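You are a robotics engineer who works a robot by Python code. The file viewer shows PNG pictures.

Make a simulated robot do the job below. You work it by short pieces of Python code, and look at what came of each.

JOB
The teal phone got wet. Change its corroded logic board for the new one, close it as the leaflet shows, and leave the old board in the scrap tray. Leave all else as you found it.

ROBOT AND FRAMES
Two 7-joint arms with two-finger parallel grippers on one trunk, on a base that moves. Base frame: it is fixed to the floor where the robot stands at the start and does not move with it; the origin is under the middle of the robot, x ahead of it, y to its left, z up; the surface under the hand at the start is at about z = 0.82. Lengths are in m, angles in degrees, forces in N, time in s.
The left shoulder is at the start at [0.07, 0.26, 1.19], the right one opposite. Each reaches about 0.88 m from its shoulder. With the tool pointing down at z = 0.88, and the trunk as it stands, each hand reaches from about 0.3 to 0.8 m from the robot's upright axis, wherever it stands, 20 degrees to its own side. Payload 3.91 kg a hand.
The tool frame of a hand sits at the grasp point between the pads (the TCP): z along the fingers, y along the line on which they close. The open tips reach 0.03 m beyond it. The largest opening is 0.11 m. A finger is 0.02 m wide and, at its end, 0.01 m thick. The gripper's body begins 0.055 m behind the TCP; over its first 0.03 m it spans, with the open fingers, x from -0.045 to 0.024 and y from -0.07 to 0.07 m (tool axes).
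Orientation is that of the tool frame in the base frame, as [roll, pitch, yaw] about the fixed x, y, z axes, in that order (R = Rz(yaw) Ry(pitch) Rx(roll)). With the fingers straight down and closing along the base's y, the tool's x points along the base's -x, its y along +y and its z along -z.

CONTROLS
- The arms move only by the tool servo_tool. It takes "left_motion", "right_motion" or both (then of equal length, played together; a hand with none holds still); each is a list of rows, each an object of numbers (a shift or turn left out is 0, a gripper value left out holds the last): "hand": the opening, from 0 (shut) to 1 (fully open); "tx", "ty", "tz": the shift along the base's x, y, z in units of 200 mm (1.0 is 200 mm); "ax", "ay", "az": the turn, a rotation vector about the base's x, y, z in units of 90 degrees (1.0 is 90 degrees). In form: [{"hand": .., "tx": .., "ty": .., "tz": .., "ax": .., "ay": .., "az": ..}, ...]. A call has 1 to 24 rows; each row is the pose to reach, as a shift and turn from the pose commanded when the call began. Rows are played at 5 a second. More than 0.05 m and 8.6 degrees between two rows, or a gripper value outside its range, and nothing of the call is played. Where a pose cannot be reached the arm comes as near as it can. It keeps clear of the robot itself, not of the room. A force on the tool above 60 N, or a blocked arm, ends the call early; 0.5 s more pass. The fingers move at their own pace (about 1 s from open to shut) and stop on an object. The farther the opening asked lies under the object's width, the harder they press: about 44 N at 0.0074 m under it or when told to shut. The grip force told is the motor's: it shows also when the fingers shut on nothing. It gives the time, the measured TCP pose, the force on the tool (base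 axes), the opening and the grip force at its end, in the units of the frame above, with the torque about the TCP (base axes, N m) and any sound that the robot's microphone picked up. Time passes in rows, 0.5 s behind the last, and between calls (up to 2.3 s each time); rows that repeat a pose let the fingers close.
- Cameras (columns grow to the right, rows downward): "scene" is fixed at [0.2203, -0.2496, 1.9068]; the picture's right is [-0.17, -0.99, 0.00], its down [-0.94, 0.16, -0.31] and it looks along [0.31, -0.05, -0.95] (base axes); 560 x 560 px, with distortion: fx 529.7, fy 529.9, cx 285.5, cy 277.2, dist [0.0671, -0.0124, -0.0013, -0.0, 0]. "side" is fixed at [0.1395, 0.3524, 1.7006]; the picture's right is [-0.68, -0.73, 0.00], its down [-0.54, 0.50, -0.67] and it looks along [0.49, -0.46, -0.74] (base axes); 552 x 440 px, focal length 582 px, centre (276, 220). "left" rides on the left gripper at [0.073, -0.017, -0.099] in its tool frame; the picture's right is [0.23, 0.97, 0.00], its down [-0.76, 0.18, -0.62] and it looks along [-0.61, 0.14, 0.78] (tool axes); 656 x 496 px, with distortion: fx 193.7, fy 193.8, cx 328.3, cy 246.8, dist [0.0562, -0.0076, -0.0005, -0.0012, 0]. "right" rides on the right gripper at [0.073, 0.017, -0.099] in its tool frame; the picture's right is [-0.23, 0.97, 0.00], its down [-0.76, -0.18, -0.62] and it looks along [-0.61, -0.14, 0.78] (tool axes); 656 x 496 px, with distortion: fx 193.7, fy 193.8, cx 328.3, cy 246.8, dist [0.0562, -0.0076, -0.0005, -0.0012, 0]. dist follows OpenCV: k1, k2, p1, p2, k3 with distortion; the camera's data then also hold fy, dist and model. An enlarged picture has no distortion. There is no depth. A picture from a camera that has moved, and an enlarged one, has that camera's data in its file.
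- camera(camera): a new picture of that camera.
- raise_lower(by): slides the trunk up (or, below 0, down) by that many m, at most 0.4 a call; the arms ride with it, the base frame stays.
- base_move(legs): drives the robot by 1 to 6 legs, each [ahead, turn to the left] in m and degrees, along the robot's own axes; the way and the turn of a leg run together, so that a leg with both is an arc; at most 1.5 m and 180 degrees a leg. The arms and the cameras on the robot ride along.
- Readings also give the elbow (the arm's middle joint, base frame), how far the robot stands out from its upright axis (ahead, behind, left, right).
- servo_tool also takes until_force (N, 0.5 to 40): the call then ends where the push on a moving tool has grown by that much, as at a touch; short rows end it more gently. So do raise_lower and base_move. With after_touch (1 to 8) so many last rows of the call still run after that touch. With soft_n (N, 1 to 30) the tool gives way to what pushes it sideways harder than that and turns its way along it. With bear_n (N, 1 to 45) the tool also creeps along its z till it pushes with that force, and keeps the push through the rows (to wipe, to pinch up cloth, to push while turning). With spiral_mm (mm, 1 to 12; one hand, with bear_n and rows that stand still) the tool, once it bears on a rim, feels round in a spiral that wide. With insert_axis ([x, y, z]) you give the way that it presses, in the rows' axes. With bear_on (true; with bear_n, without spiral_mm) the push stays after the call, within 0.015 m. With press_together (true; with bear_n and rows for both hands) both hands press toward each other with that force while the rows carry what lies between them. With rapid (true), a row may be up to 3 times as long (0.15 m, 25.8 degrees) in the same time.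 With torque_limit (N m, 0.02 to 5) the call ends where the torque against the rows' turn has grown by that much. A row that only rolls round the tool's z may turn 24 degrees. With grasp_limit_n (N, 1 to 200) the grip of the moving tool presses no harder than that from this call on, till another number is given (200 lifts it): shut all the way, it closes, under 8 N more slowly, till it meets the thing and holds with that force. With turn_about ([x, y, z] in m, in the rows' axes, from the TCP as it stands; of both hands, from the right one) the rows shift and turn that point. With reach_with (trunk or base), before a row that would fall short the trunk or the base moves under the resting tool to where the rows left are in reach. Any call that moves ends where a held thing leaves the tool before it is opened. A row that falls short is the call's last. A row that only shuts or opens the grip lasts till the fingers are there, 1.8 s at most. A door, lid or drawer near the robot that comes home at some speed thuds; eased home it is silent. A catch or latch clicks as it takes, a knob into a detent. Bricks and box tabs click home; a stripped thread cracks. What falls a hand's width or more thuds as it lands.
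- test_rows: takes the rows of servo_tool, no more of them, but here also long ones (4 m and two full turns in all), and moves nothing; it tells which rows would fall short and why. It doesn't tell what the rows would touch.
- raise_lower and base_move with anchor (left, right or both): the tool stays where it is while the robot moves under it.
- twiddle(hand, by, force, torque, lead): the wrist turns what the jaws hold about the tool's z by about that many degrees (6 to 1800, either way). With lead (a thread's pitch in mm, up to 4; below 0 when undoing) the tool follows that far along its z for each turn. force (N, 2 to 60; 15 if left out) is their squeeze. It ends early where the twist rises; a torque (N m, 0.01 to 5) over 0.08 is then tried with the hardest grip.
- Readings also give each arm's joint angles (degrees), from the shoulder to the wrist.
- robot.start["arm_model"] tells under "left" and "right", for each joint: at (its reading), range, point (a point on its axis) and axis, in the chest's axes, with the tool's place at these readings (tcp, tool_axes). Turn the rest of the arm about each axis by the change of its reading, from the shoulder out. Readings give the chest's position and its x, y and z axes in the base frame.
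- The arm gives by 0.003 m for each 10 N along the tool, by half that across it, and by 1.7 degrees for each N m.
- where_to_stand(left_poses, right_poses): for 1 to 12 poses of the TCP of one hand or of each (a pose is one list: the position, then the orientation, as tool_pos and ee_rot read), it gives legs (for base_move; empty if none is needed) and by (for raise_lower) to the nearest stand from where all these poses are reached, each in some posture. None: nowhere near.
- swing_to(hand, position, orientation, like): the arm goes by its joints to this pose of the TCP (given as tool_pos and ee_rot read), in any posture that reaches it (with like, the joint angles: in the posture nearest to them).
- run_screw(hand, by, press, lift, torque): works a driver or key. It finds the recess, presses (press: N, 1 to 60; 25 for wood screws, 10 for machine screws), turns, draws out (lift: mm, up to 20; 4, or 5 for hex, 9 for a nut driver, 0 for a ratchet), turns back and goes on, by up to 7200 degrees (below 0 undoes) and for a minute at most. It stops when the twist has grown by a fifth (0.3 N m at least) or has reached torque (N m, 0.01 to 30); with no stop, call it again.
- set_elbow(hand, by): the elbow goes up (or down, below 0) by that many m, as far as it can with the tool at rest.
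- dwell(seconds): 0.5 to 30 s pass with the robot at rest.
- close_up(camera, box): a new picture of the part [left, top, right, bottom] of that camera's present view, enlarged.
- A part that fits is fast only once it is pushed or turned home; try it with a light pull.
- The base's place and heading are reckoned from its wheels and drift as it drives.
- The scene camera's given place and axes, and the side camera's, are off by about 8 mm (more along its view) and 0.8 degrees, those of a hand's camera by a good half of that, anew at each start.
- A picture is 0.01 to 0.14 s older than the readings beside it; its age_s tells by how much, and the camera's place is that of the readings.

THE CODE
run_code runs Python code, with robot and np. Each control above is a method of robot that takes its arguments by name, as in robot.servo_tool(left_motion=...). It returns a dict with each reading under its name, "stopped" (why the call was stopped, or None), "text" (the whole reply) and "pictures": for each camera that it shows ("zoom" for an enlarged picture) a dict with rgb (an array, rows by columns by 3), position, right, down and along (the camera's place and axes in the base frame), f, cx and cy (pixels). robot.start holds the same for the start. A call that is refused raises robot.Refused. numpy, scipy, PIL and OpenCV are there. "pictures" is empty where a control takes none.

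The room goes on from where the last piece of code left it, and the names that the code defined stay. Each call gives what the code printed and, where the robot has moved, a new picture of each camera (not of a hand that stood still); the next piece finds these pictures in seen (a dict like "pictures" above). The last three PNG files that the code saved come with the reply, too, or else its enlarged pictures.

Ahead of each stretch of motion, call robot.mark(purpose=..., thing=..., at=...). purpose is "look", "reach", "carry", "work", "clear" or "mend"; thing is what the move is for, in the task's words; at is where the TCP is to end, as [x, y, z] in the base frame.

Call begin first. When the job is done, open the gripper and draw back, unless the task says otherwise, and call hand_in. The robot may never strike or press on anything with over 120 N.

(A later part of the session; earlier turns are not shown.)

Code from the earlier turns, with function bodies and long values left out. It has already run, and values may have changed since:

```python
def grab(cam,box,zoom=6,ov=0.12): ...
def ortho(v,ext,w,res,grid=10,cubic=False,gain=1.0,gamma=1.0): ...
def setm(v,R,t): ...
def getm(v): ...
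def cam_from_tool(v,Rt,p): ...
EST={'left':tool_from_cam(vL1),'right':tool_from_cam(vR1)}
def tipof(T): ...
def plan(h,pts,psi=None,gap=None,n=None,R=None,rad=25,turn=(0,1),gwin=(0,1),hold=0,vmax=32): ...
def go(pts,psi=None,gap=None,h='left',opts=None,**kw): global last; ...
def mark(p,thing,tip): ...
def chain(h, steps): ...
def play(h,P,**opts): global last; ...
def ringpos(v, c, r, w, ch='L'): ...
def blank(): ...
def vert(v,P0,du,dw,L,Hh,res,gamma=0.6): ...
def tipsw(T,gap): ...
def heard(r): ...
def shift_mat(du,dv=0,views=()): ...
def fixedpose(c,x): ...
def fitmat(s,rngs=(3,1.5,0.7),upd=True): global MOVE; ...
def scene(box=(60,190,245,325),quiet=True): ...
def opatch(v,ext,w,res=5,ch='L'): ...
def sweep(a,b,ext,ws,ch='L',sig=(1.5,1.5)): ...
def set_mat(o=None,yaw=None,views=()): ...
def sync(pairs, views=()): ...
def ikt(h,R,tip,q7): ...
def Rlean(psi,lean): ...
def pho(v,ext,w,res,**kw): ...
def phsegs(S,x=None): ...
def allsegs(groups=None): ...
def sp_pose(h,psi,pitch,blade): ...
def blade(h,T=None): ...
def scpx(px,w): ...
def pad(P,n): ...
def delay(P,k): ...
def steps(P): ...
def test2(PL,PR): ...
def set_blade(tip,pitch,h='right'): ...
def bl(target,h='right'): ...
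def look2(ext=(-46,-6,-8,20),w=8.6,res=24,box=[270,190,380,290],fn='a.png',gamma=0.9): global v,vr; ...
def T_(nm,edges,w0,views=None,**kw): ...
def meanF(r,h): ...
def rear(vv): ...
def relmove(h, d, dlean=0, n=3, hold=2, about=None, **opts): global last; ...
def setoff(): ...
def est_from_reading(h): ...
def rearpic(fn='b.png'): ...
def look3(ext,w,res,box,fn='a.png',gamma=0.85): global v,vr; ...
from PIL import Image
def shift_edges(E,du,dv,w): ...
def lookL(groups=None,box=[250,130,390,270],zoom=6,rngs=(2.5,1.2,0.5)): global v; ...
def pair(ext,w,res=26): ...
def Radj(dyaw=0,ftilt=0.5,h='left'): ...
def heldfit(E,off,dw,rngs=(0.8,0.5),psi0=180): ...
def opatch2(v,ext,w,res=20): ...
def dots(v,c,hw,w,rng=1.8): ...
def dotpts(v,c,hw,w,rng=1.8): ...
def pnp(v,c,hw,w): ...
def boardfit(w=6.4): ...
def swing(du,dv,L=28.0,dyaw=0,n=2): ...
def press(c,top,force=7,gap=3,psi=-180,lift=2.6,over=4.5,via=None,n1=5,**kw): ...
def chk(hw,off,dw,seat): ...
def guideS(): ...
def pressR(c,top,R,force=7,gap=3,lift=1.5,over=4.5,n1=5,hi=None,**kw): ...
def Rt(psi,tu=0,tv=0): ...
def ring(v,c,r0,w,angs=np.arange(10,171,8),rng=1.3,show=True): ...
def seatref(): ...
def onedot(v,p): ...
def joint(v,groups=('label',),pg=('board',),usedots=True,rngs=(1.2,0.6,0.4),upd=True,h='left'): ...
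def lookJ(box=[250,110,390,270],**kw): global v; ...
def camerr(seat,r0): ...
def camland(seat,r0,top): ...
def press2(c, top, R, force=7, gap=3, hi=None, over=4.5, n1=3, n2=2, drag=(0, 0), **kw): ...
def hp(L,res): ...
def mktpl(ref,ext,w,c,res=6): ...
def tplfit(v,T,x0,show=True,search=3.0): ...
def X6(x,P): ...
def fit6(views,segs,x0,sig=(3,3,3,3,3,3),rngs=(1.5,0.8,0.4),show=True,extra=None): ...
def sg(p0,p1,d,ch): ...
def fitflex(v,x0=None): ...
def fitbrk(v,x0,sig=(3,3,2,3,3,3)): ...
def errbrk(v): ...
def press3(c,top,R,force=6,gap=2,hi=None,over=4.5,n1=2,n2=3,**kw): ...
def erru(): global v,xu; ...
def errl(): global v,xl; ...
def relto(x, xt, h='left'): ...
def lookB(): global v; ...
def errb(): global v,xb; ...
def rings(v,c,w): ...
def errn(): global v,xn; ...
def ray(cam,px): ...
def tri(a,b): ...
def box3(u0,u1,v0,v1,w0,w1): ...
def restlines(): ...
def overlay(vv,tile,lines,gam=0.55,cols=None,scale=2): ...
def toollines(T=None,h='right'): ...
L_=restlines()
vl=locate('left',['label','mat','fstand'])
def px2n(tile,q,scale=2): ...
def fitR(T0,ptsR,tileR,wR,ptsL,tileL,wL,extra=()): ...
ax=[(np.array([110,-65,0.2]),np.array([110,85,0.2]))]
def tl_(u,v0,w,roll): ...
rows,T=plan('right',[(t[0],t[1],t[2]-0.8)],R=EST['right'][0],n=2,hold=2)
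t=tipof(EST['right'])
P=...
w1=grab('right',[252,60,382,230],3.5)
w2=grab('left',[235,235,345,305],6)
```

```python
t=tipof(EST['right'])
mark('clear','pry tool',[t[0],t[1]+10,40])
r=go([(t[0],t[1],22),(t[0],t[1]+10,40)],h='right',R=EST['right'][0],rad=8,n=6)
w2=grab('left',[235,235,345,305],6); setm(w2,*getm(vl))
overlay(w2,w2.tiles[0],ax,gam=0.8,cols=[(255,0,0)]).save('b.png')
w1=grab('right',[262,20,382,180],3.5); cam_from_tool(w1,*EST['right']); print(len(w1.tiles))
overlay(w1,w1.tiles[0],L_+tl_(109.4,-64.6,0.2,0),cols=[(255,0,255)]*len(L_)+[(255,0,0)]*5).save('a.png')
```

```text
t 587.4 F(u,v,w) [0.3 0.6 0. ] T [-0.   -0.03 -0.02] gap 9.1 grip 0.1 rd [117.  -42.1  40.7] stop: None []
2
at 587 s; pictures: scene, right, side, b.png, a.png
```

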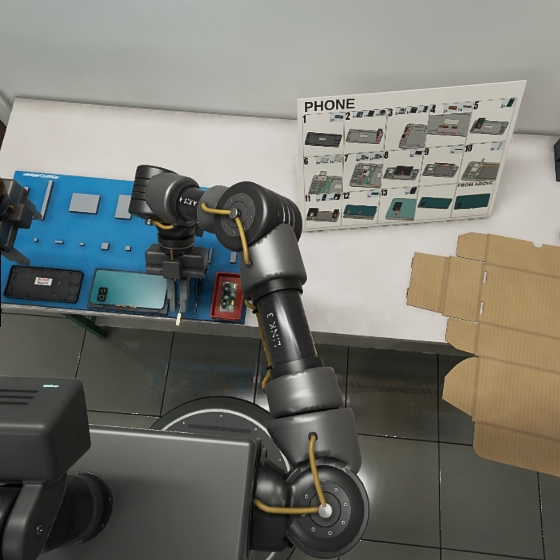

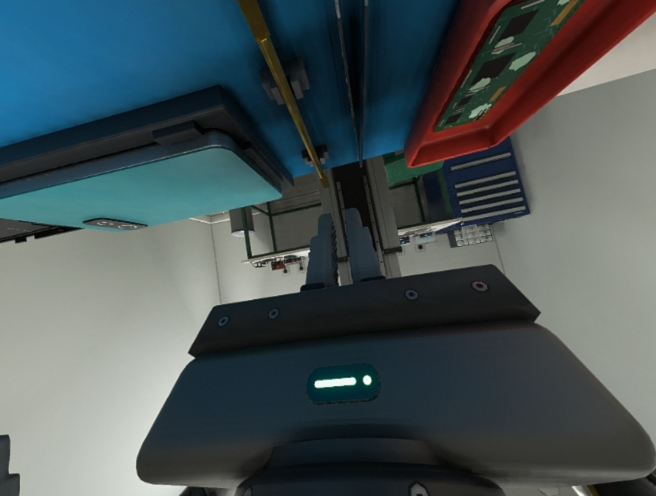

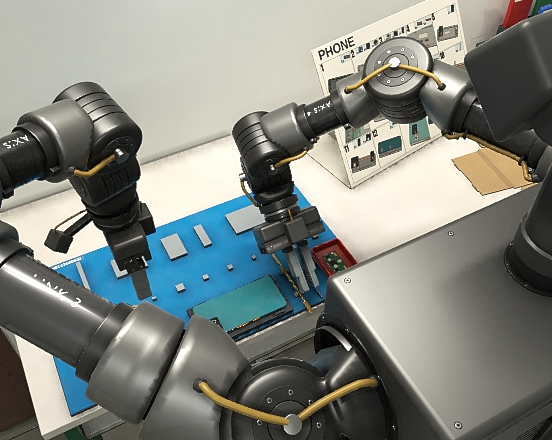

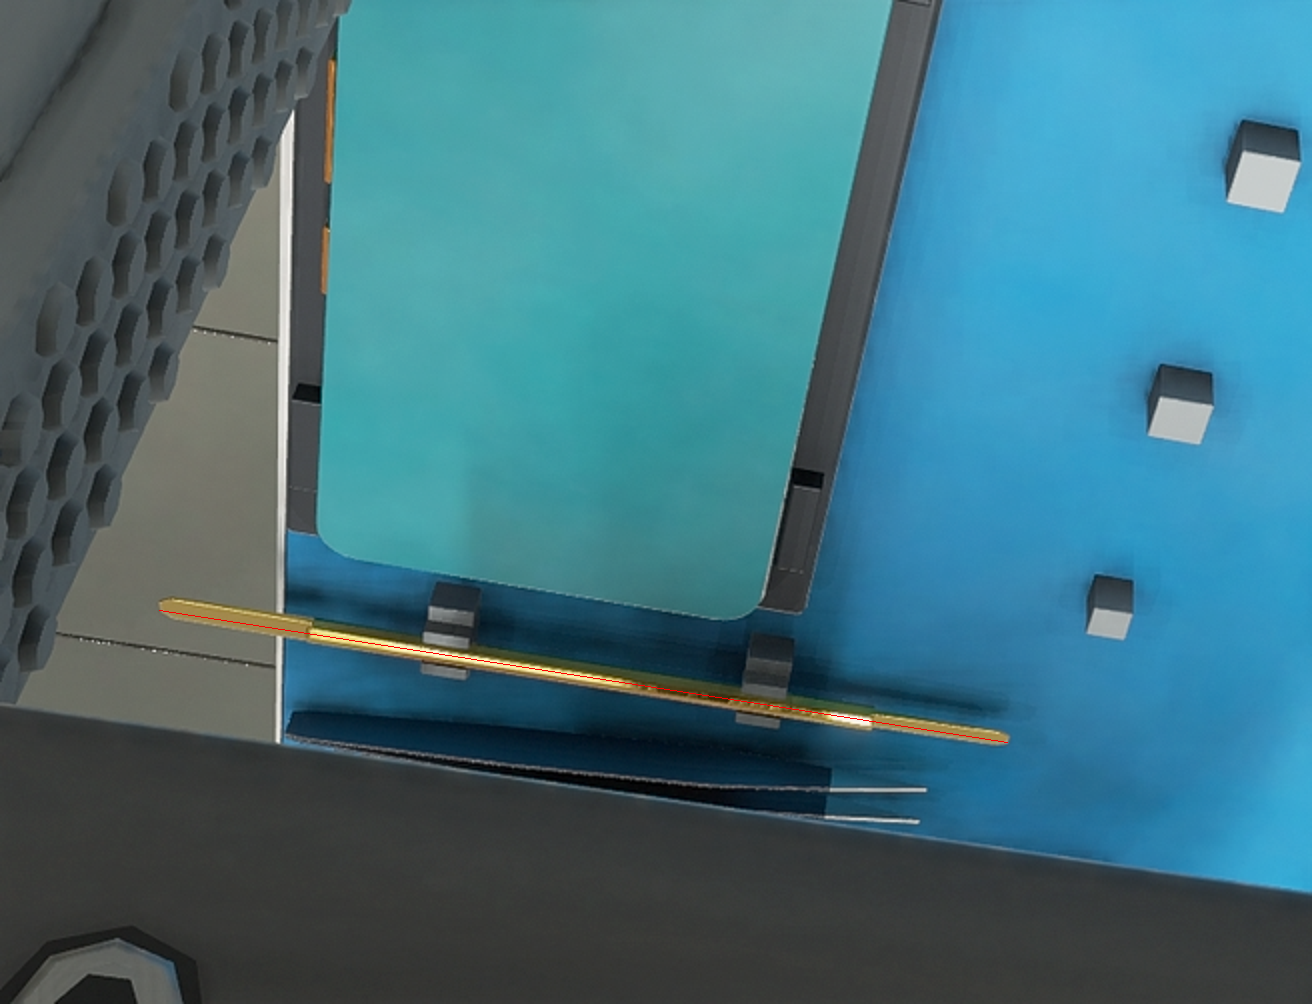

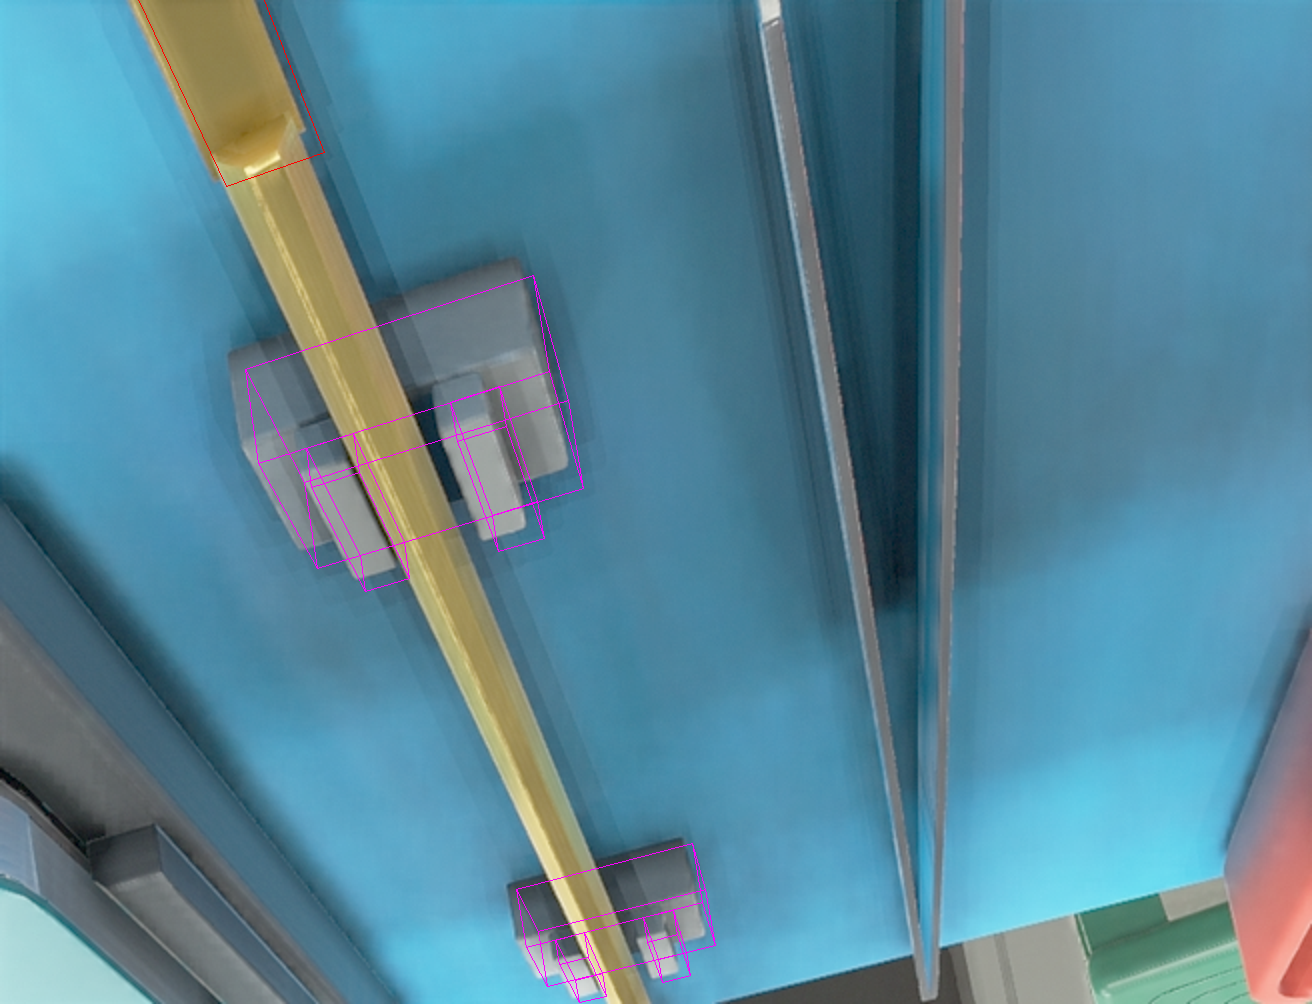

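```python
t=tipof(EST['right']); tg=(290,-30,170)
P=plan('right',[(t[0]+10,t[1],110),tg],R=Rlean(150,20),gap=80,rad=40,n=14,gwin=(0.1,0.8))
tr=robot.test_rows(right_motion=P[0])['text']; print(steps(P),tr[:200])
if 'every row' in tr:
    mark('clear','pry tool',tg); r=play('right',P)
    s=grab('scene',[0,160,270,340],4); fitmat(s); ortho(s,(-300,260,-80,250),0,2.3,grid=20,gamma=0.8).save('a.png')
    s2_=scene(); ortho(s2_,(-90,245,-75,110),5,3.9,grid=20,gamma=0.8).save('b.png')
    a=Image.fromarray(np.asarray(robot.start['pictures']['scene']['rgb']).astype(np.uint8)); b=Image.fromarray(np.asarray(robot.camera(camera='scene')['pictures']['scene']['rgb']).astype(np.uint8))
    I=Image.new('RGB',(1120,560)); I.paste(a,(0,0)); I.paste(b,(560,0)); I.save('c.png')
```

```text
(14, np.float64(25.2), np.float64(4.03)) every row is in reach
t 590.6 F(u,v,w) [0.2 0.3 0.1] T [ 0.01 -0.01  0.01] gap 80.3 grip 0.0 rd [291.3 -31.3 169.8] stop: None []
at 591 s; pictures: scene, right, side, a.png, b.png, c.png
```

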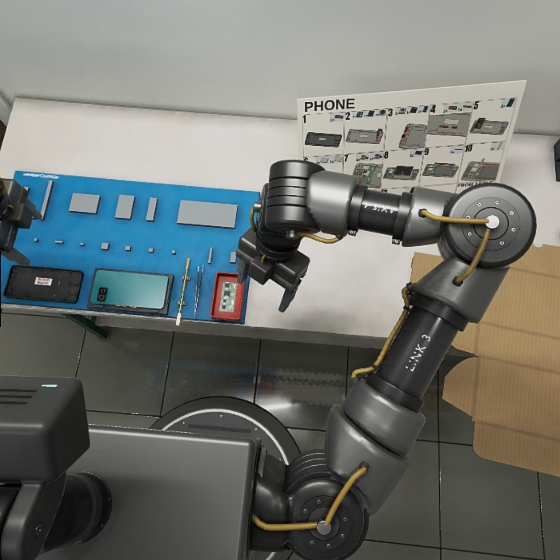

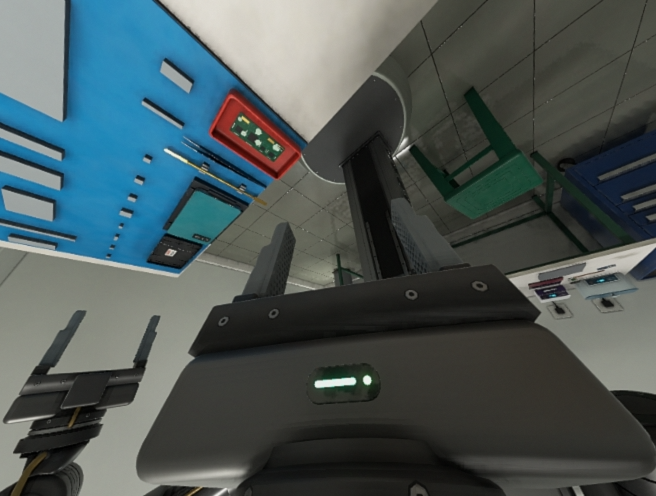

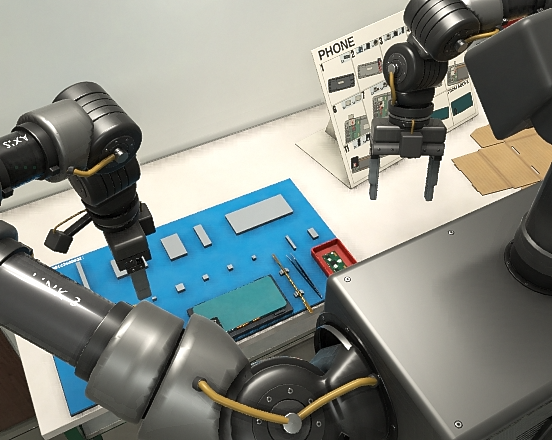

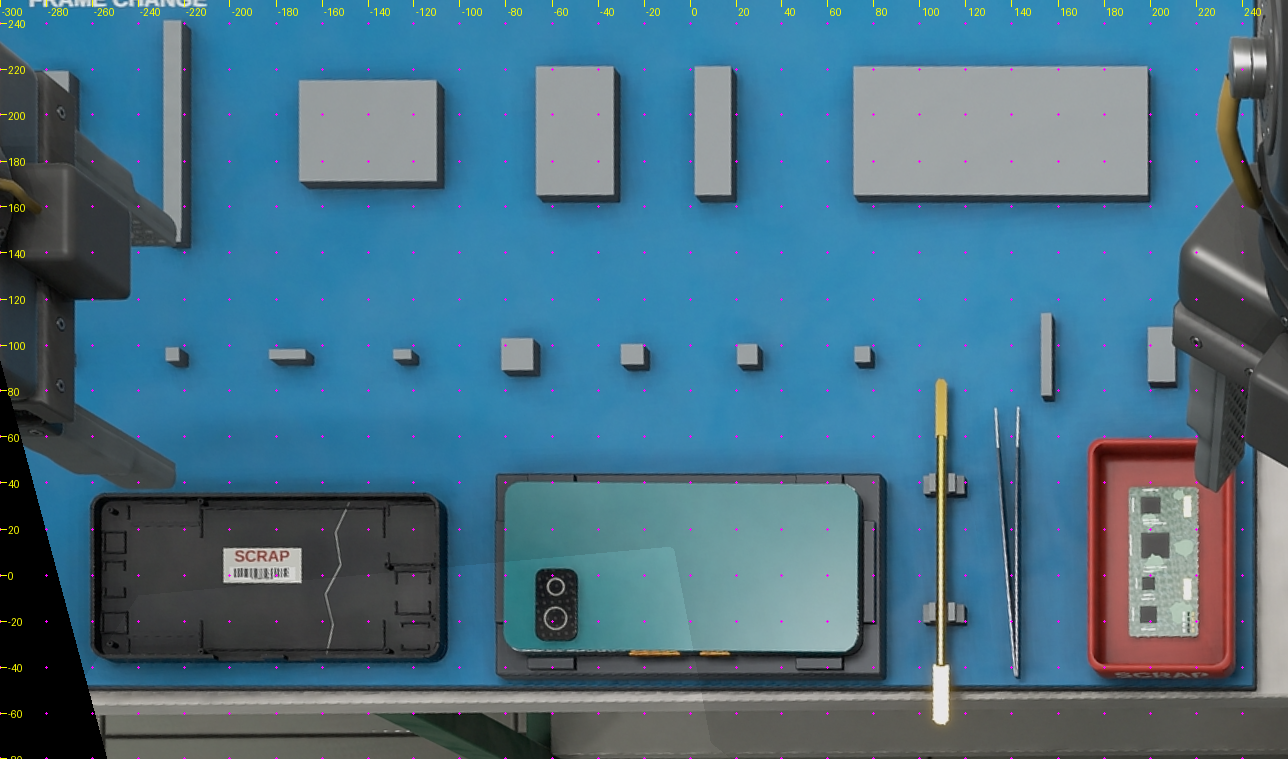

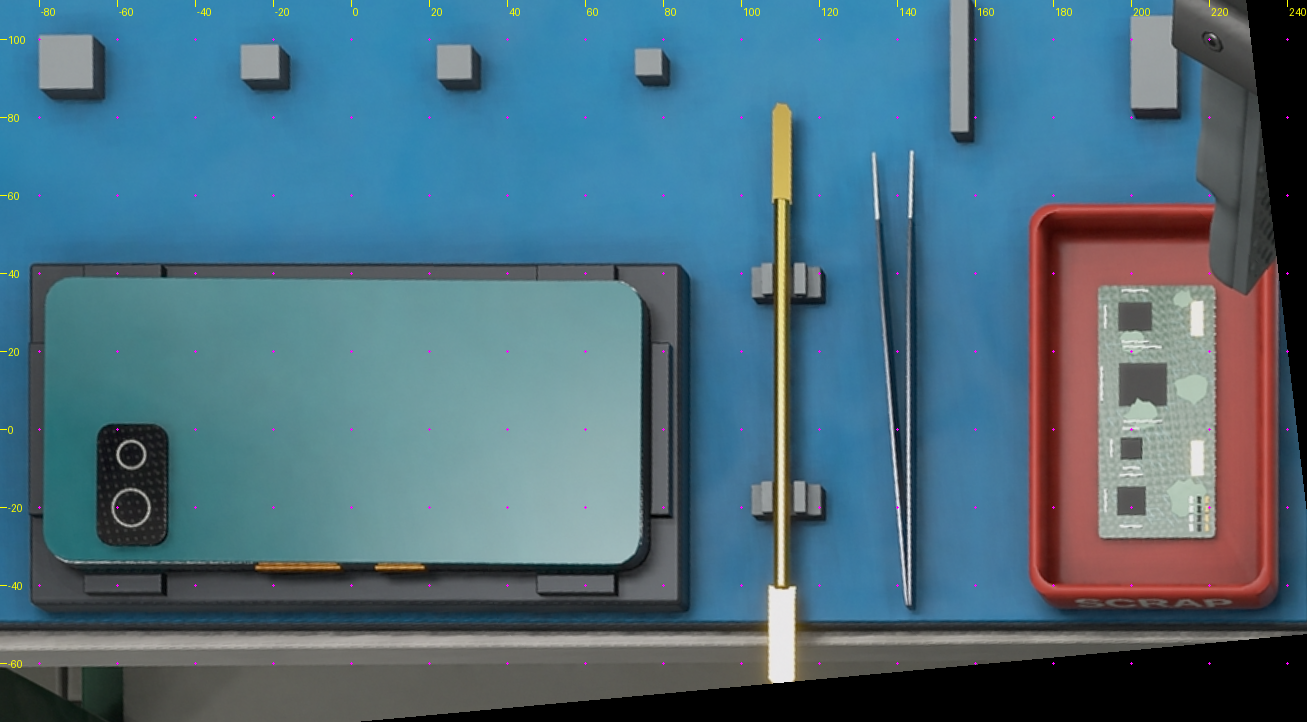

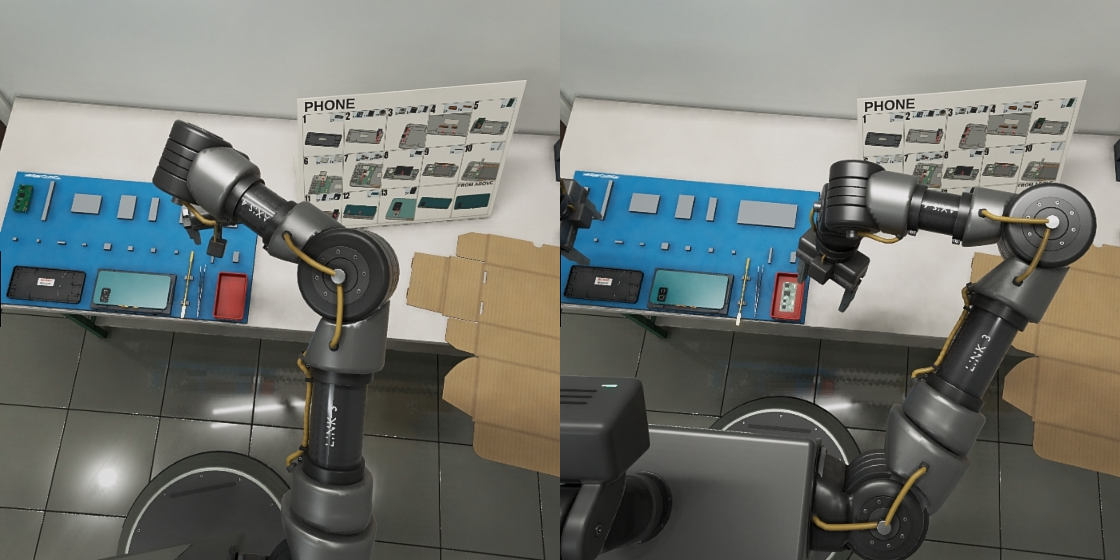

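Request:
hand_in()

```text
Handed in.
```

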